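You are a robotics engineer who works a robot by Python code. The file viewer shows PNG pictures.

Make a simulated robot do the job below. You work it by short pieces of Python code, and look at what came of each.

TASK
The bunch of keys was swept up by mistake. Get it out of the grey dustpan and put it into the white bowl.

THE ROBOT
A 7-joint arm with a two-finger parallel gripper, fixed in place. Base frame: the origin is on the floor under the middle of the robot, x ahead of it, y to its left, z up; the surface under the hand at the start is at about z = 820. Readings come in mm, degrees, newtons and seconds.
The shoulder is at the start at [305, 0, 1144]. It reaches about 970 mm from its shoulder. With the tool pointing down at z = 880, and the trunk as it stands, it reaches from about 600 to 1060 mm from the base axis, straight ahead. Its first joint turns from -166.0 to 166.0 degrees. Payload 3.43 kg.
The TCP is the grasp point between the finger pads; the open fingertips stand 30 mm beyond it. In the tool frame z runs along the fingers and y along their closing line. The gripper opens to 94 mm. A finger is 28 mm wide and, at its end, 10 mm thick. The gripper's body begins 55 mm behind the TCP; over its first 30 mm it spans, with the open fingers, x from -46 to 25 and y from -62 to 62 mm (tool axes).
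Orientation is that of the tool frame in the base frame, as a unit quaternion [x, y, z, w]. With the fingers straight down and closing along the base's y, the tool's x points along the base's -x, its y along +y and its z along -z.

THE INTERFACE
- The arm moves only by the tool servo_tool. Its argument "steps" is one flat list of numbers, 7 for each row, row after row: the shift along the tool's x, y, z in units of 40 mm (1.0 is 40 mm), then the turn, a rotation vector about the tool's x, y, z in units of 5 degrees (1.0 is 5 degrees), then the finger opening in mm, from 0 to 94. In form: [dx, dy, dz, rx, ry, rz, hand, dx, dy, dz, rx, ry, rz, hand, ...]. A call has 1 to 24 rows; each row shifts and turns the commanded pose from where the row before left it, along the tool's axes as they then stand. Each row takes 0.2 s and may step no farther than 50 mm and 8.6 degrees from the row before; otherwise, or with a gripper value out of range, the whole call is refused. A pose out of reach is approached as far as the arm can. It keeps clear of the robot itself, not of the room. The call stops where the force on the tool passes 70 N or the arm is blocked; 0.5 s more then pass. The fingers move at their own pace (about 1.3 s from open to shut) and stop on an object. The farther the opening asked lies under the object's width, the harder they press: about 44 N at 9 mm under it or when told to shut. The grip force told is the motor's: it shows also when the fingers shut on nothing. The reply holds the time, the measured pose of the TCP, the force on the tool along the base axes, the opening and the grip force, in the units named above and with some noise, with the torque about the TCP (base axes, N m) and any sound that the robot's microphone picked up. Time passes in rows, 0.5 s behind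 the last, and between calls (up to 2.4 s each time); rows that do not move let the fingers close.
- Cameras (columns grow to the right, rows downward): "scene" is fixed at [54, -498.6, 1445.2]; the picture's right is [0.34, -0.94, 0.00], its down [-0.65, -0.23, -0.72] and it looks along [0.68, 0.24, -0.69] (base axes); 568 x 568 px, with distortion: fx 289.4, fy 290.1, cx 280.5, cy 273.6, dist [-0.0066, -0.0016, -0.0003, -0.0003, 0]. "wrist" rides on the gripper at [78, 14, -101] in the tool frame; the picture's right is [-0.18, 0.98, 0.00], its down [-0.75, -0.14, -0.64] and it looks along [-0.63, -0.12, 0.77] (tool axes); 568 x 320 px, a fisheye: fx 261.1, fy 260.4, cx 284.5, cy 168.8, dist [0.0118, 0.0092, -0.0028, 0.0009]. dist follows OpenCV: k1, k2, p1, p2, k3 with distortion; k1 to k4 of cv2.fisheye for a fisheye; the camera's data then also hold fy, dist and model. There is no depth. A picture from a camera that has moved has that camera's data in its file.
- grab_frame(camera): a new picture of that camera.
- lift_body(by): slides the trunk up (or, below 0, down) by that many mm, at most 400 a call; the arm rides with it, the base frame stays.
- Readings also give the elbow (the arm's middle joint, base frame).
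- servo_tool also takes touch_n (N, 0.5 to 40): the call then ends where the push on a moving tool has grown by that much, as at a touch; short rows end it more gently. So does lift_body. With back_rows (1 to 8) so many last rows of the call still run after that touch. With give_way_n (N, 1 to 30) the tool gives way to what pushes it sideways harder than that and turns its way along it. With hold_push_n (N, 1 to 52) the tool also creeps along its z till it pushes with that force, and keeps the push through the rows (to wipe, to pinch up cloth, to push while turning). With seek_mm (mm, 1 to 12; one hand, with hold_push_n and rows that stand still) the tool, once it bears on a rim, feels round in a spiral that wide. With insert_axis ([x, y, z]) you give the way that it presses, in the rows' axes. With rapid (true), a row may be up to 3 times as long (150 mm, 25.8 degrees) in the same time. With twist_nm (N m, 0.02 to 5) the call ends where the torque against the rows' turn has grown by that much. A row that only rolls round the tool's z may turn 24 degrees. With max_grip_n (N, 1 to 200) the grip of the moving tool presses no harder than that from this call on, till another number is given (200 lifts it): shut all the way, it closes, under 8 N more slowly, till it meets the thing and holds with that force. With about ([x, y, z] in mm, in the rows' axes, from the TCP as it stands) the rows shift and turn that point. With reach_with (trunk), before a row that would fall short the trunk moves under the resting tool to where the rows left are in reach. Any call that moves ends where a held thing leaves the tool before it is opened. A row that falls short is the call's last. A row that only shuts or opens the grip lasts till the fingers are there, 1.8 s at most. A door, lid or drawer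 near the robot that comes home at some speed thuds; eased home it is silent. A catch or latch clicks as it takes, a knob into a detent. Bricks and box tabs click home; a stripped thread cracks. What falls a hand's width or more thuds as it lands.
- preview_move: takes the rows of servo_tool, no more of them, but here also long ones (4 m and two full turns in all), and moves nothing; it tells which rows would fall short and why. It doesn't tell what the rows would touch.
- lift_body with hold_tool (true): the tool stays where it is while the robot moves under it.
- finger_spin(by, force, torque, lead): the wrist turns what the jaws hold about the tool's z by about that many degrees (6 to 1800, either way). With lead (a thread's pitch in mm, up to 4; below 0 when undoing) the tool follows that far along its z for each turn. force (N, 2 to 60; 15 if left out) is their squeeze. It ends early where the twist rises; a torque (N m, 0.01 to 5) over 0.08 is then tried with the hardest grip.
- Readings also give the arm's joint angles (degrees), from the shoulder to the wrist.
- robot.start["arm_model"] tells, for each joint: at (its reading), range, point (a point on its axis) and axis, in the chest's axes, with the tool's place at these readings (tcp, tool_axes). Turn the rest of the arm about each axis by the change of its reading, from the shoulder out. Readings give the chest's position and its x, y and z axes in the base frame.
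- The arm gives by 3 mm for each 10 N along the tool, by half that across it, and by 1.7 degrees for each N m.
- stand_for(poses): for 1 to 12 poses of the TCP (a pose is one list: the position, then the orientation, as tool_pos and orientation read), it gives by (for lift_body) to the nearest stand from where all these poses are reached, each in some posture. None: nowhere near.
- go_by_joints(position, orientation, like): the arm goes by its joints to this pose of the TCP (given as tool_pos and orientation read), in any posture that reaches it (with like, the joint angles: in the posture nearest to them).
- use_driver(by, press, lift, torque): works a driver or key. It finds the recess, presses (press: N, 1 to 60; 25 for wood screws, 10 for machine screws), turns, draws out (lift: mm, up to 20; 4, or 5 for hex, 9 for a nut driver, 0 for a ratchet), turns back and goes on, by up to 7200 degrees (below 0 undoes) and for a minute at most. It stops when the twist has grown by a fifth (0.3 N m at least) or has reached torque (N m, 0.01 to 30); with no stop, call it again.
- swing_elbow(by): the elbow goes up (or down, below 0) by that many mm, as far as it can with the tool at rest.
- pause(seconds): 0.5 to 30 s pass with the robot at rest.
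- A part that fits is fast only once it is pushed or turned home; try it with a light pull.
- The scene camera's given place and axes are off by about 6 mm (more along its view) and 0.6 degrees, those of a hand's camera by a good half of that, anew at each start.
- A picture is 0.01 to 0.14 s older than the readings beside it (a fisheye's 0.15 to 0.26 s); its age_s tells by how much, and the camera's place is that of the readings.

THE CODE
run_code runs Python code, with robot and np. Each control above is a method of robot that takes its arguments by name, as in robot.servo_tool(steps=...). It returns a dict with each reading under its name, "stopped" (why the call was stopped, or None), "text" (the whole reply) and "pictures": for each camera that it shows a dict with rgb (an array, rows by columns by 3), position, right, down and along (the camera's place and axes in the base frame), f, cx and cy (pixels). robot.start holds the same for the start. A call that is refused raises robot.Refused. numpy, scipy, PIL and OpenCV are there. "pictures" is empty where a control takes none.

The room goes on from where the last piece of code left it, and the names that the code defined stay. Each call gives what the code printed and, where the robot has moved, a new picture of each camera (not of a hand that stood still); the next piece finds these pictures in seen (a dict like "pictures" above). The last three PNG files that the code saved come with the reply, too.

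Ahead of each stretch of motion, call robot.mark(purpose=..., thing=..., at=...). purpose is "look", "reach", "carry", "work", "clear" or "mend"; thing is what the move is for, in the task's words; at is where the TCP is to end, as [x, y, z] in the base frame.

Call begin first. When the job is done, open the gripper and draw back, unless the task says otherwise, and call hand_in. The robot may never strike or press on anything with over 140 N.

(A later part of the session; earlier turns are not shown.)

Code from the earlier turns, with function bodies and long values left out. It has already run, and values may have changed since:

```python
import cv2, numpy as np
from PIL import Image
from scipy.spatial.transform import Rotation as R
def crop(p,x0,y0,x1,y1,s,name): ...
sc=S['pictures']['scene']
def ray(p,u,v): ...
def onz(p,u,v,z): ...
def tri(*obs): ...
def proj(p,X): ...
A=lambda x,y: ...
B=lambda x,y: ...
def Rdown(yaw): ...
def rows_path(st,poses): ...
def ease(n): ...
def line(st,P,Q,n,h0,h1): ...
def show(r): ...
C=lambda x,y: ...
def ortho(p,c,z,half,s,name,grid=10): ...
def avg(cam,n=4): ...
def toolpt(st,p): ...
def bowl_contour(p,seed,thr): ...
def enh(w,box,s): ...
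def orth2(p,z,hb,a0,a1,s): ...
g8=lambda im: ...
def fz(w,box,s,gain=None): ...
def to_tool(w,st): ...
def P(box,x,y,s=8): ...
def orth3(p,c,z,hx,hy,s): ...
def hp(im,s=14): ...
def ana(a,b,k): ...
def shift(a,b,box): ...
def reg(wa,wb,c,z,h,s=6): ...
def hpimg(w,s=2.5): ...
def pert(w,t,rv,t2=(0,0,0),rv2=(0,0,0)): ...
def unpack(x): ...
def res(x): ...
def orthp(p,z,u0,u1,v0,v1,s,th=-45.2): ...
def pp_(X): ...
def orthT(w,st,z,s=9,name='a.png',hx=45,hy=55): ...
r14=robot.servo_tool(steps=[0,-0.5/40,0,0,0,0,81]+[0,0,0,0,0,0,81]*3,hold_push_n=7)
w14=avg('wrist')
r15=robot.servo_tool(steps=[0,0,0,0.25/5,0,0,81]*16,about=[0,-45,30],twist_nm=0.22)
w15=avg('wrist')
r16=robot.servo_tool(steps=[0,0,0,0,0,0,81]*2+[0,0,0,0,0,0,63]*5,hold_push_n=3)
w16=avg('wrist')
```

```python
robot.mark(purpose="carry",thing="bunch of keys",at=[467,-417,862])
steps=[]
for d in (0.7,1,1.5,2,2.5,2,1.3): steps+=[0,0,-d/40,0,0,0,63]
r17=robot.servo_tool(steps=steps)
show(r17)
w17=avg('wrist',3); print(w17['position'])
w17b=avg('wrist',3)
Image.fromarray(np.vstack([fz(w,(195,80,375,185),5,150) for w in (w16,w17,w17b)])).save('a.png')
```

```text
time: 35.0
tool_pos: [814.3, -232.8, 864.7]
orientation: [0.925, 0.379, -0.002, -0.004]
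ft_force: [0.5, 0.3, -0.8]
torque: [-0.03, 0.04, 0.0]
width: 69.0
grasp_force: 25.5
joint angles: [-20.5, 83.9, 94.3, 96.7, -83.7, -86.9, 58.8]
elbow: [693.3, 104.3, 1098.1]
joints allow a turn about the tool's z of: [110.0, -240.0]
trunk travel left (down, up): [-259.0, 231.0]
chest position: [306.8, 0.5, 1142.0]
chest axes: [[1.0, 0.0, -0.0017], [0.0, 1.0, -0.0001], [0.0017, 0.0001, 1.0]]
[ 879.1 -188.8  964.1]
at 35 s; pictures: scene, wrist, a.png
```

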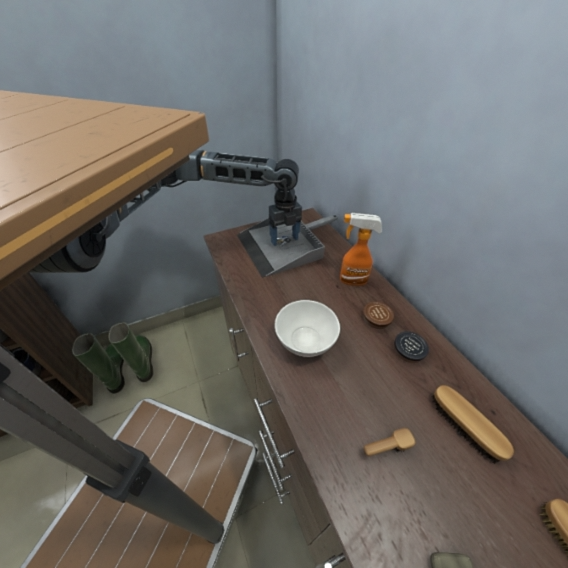

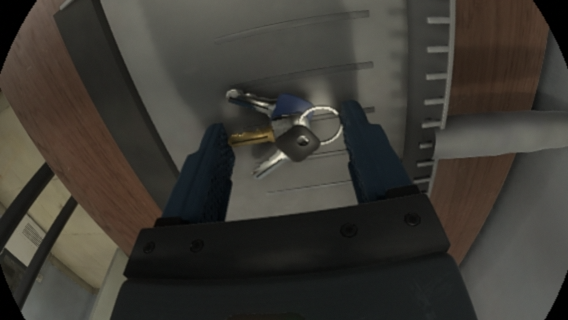

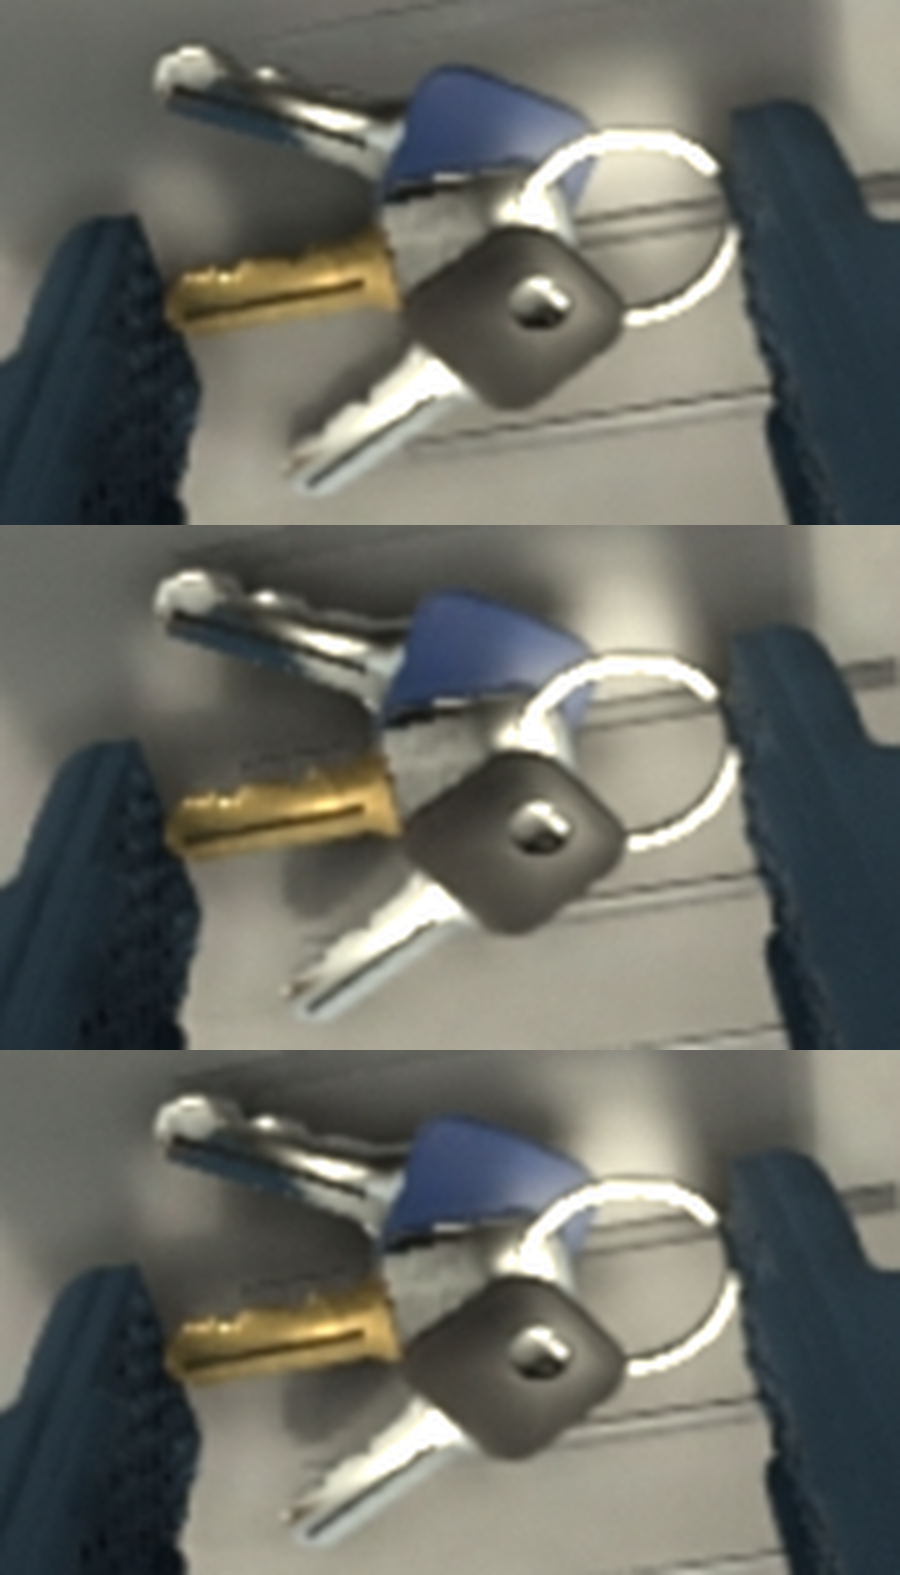

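```python
from scipy.interpolate import CubicSpline
def curve(pts,n,Q,h):
    pts=np.array(pts,float); d=np.r_[0,np.cumsum(np.linalg.norm(np.diff(pts,axis=0),axis=1))]
    cs=CubicSpline(d/d[-1],pts,bc_type='natural'); return [(cs(s),Q,h) for s in ease(n)]
Q=R.from_quat(r17['orientation'])
print(robot.preview_move(steps=rows_path(r17,[([795,-243,912],Q,63),([650,-320,950],Q,63),([540,-378,950],Q,63),([467,-417,938],Q,63),([467,-417,858],Q,63),([467,-417,1020],Q,63)]))['text'])
r18=robot.servo_tool(steps=rows_path(r17,curve([r17['tool_pos'],[809,-235.5,890],[795,-243,912]],7,Q,63)))
w18=avg('wrist',2)
sh=[shift(w17,w18,b) for b in[(288,132,312,154),(236,131,268,141)]]
print(r18['stopped'],r18['width'],r18['grasp_force'],sh)
if r18['stopped'] is None and r18['width']>68 and np.abs(sh[0]).max()<0.4:
    r19=robot.servo_tool(steps=rows_path(r18,curve([r18['tool_pos'],[750,-267,938],[650,-320,953],[540,-378,951],[467,-417,938]],18,Q,63)))
    show(r19); w19=avg('wrist',3)
    ortho(w19,(467,-417),884,110,4,'a.png',20); ortho(w19,(467,-417),827,80,5,'b.png',20)
```

```text
every row is in reach
None 69.0 26.4 [[-0.03999999910593033, -0.03999999910593033], [0.75, -0.10999999940395355]]
time: 40.8
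tool_pos: [467.6, -419.3, 934.5]
orientation: [0.925, 0.379, -0.002, -0.005]
ft_force: [-0.2, 0.6, -0.6]
torque: [0.01, -0.01, -0.02]
width: 69.0
grasp_force: 25.9
joint angles: [14.0, 88.9, 89.4, 119.8, -89.9, -91.1, 1.6]
elbow: [687.4, -137.2, 1133.9]
joints allow a turn about the tool's z of: [170.0, -170.0]
trunk travel left (down, up): [-259.0, 231.0]
chest position: [306.9, -0.2, 1141.8]
chest axes: [[1.0, 0.0, -0.0015], [0.0, 1.0, 0.0005], [0.0015, -0.0005, 1.0]]
at 41 s; pictures: scene, wrist, a.png, b.png
```

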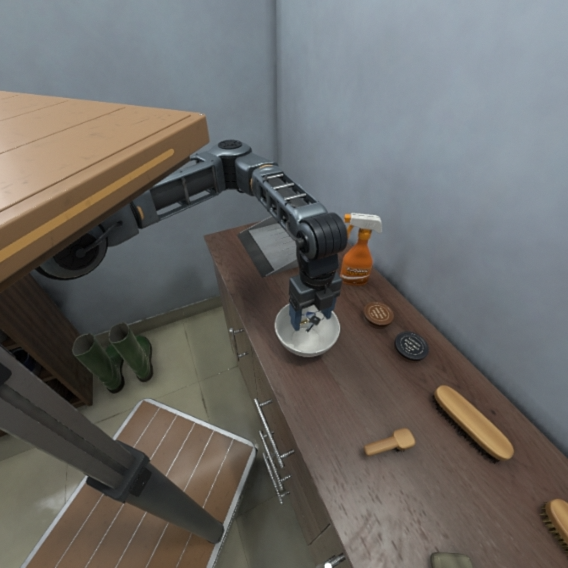

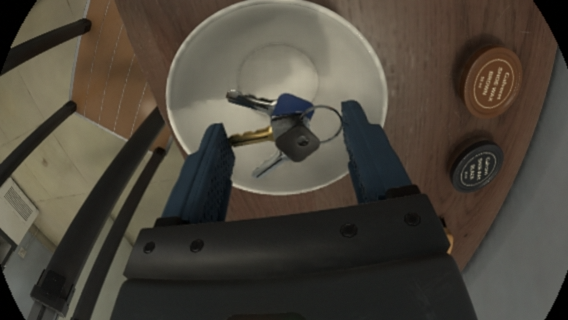

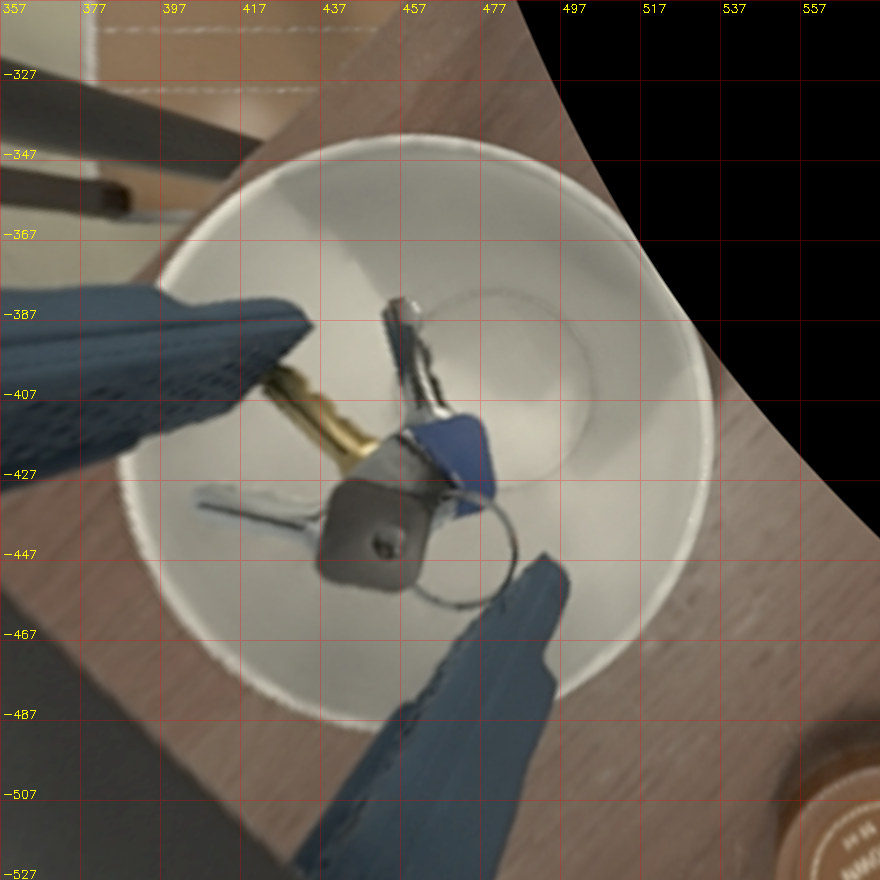

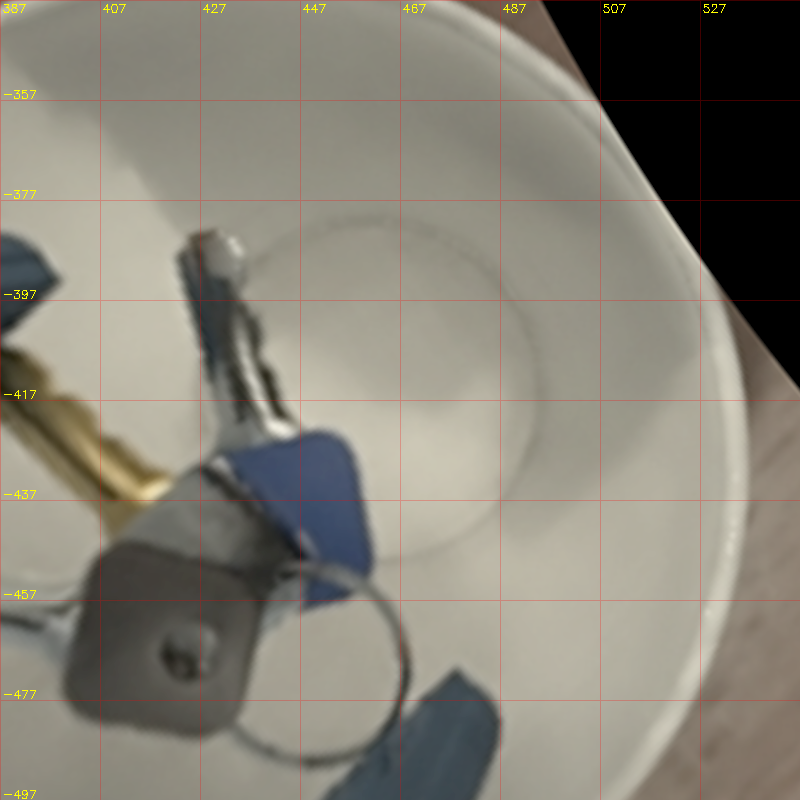

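```python
robot.mark(purpose="carry",thing="bunch of keys",at=[462.5,-415,862])
r20=robot.servo_tool(steps=rows_path(r19,line(r19,[462.5,-415,884],R.from_quat(r19['orientation']),6,63,63)))
print(r20['tool_pos'],r20['width'],r20['ft_force'],r20['stopped'])
if r20['stopped'] is None:
    steps=[]
    for d in [3,3,2.5,2]+[1.5]*17: steps+=[0,0,d/40,0,0,0,63]
    r21=robot.servo_tool(steps=steps,touch_n=2.5); show(r21)
    w21=avg('wrist',3); orthT(w21,r21,825,s=6,hx=80,hy=90)
```

```text
[460.6, -414.6, 884.2] 69.0 [-0.3, -0.3, 0.4] None
time: 44.4
tool_pos: [461.4, -413.2, 872.6]
orientation: [0.925, 0.379, -0.002, -0.004]
ft_force: [0.9, 0.3, 0.1]
torque: [0.0, -0.04, 0.05]
width: 69.0
grasp_force: 26.3
joint angles: [13.8, 84.5, 96.1, 120.2, -82.7, -87.6, 0.9]
elbow: [686.7, -132.9, 1102.6]
joints allow a turn about the tool's z of: [170.0, -180.0]
trunk travel left (down, up): [-258.0, 232.0]
chest position: [306.9, -0.2, 1141.6]
chest axes: [[1.0, 0.0, -0.0015], [0.0, 1.0, 0.0005], [0.0015, -0.0005, 1.0]]
stopped in row 7: the force on the tool changed by as much as was asked; the commanded pose now lies on the row's line, as far along as the tool got
at 44 s; pictures: scene, wrist, a.png
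```

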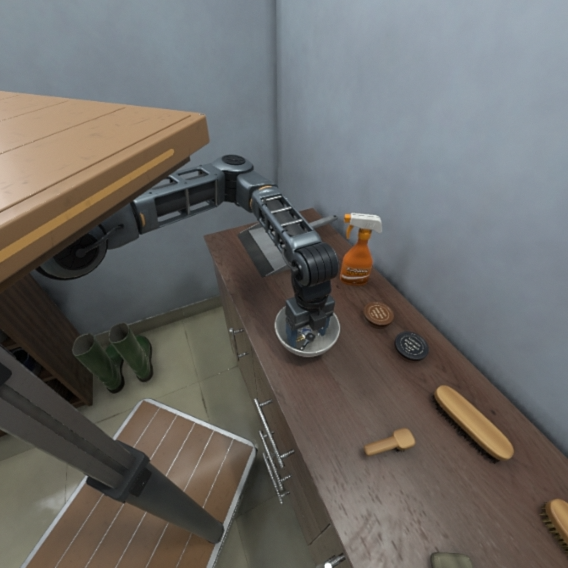

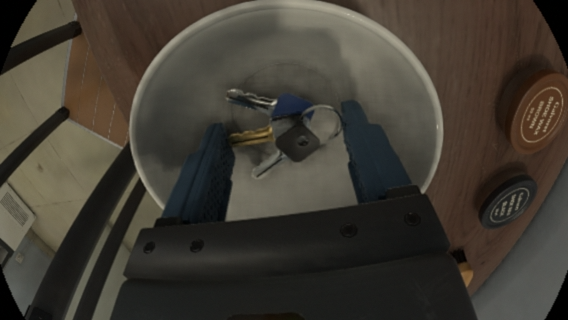

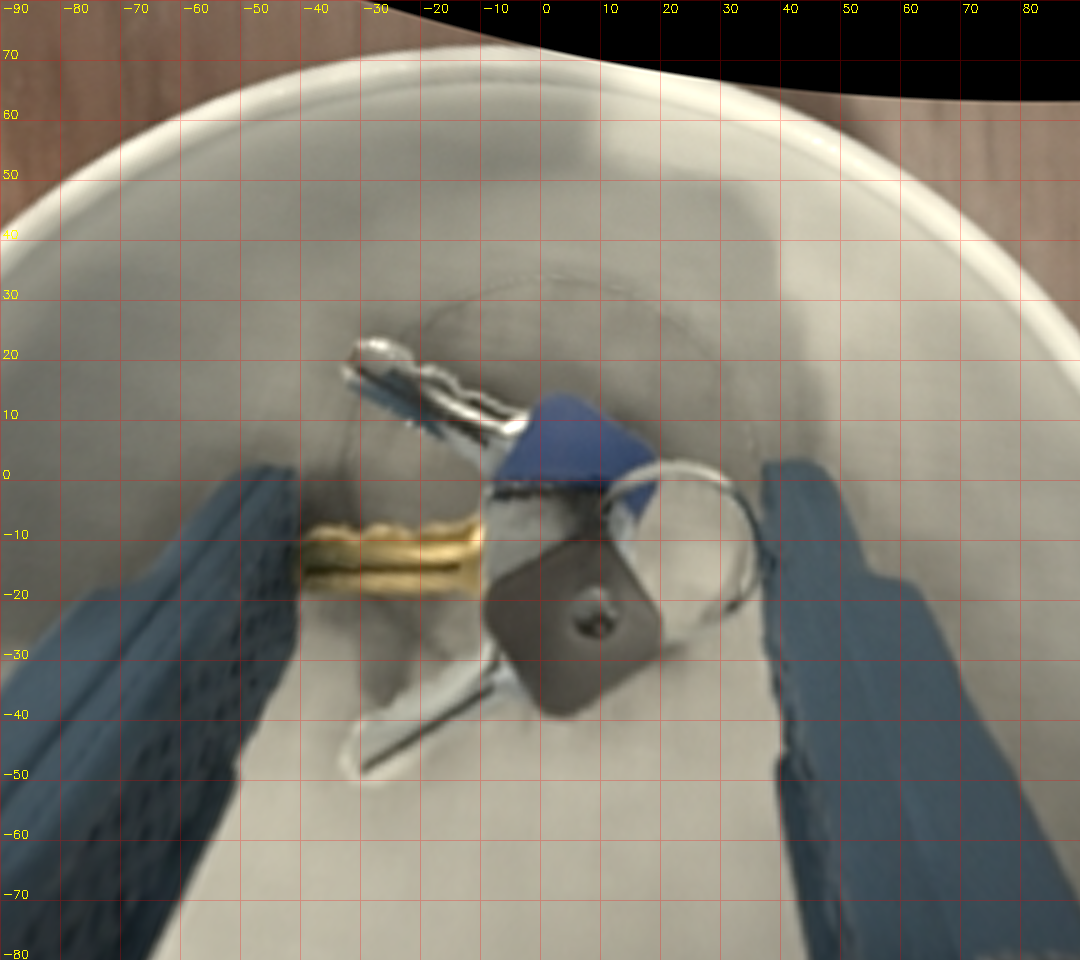

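```python
robot.mark(purpose="clear",thing="bunch of keys",at=[464,-415,1030])
r22=robot.servo_tool(steps=[0.8/40,2.8/40,-0.5/40,0,0,0,74]+[0,0,0,0,0,0,74]*2); show(r22)
w22=avg('wrist',2); orthT(w22,r22,825,s=6,hx=80,hy=90);
```

```text
time: 45.1
tool_pos: [464.4, -414.0, 874.2]
orientation: [0.926, 0.378, -0.003, -0.005]
ft_force: [-1.7, 1.5, 0.6]
mean force: [-1.53, 1.5, 1.91]
torque: [0.01, -0.02, -0.05]
width: 73.6
grasp_force: 0.1
joint angles: [13.8, 84.5, 95.9, 119.8, -82.9, -87.6, 1.4]
elbow: [684.0, -134.0, 1096.8]
joints allow a turn about the tool's z of: [170.0, -180.0]
trunk travel left (down, up): [-258.0, 232.0]
chest position: [306.8, -0.0, 1141.7]
chest axes: [[1.0, 0.0, -0.0014], [0.0, 1.0, 0.0004], [0.0014, -0.0004, 1.0]]
at 45 s; pictures: scene, wrist, a.png
```

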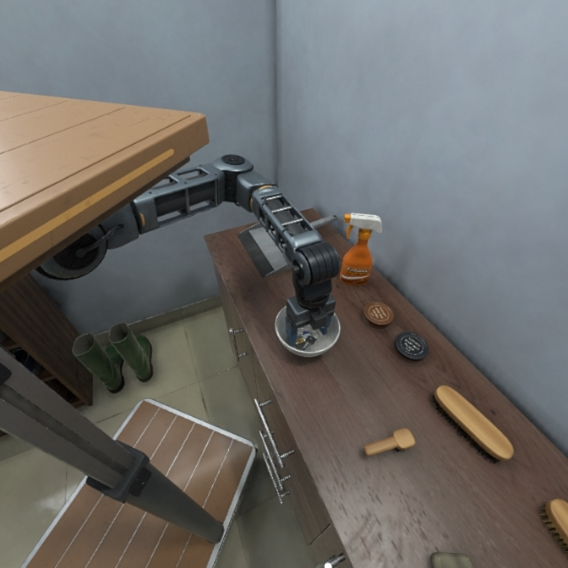

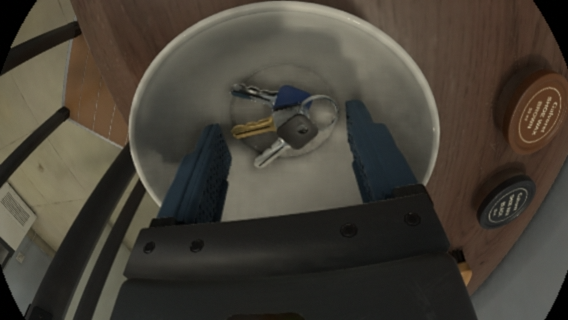

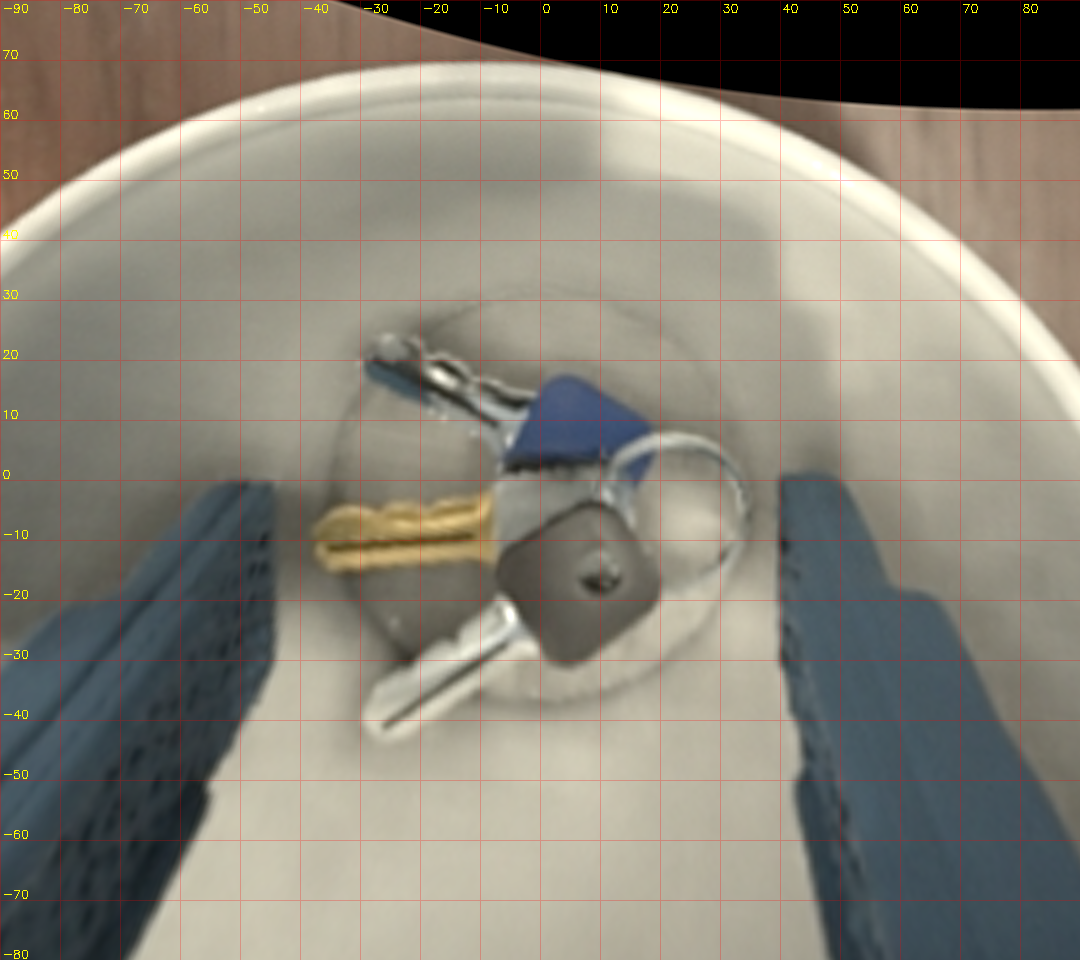

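```python
ps=[(P_,q,74 if P_[2]<925 else 94) for P_,q,h in line(r22,[464,-414,1050],R.from_quat(r22['orientation']),10,74,74)]
r23=robot.servo_tool(steps=rows_path(r22,ps)); show(r23)
sf=avg('scene',3)
Image.fromarray(np.hstack([fz(p,(220,190,440,380),3,220) for p in (sc,sf)])).save('a.png')
for n,b in dict(bowl=(270,335,345,365),spray=(338,255,378,290),tins=(360,298,434,365),pan=(254,264,282,284)).items():
    try: print(n,shift(sc,sf,b))
    except Exception as e: print(n,'hidden')
```

```text
time: 48.0
tool_pos: [464.0, -416.6, 1047.5]
orientation: [0.925, 0.379, -0.003, -0.005]
ft_force: [-0.2, 0.2, 0.2]
torque: [0.05, 0.02, -0.01]
width: 93.9
grasp_force: 0.1
joint angles: [14.4, 97.3, 77.8, 117.8, -102.9, -97.2, 1.5]
elbow: [678.8, -135.1, 1200.7]
joints allow a turn about the tool's z of: [170.0, -180.0]
trunk travel left (down, up): [-258.0, 232.0]
chest position: [307.4, -0.5, 1141.5]
chest axes: [[1.0, 0.0, -0.0015], [0.0, 1.0, 0.0005], [0.0015, -0.0005, 1.0]]
bowl [0.25999999046325684, 0.8299999833106995]
spray [1.8300000429153442, 0.1599999964237213]
tins [-0.019999999552965164, -0.019999999552965164]
pan [-0.07999999821186066, -0.23000000417232513]
at 48 s; pictures: scene, wrist, a.png
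```

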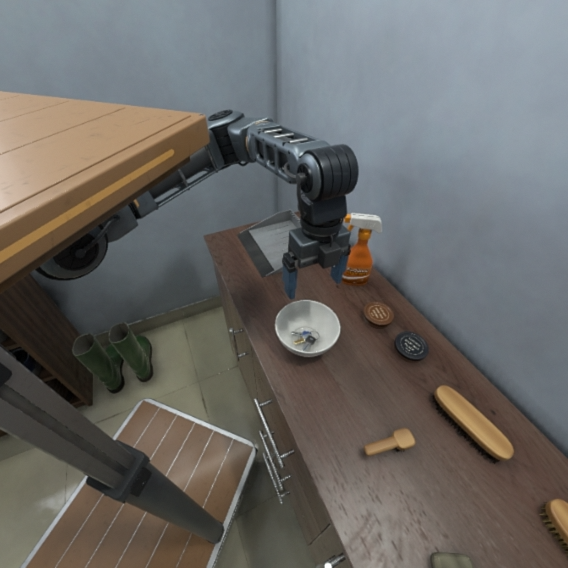

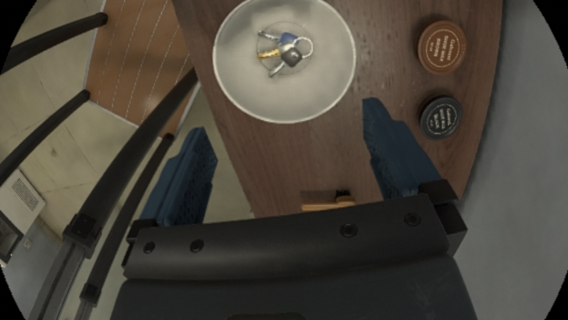

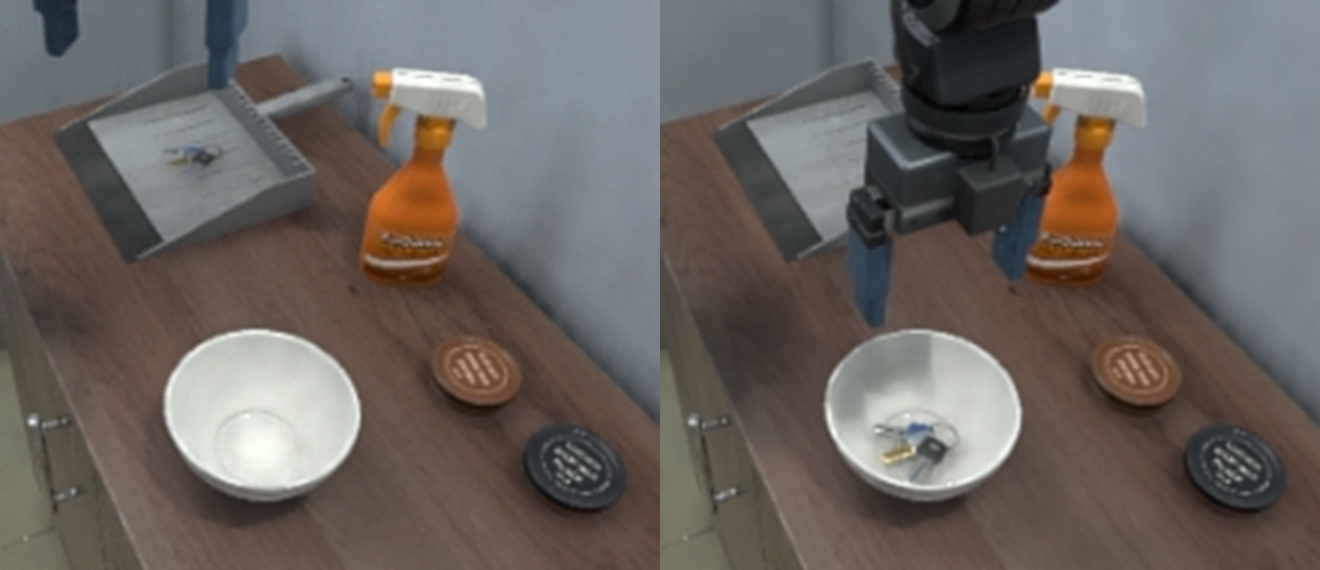

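Request:
hand_in()

```text
Handed in.
```

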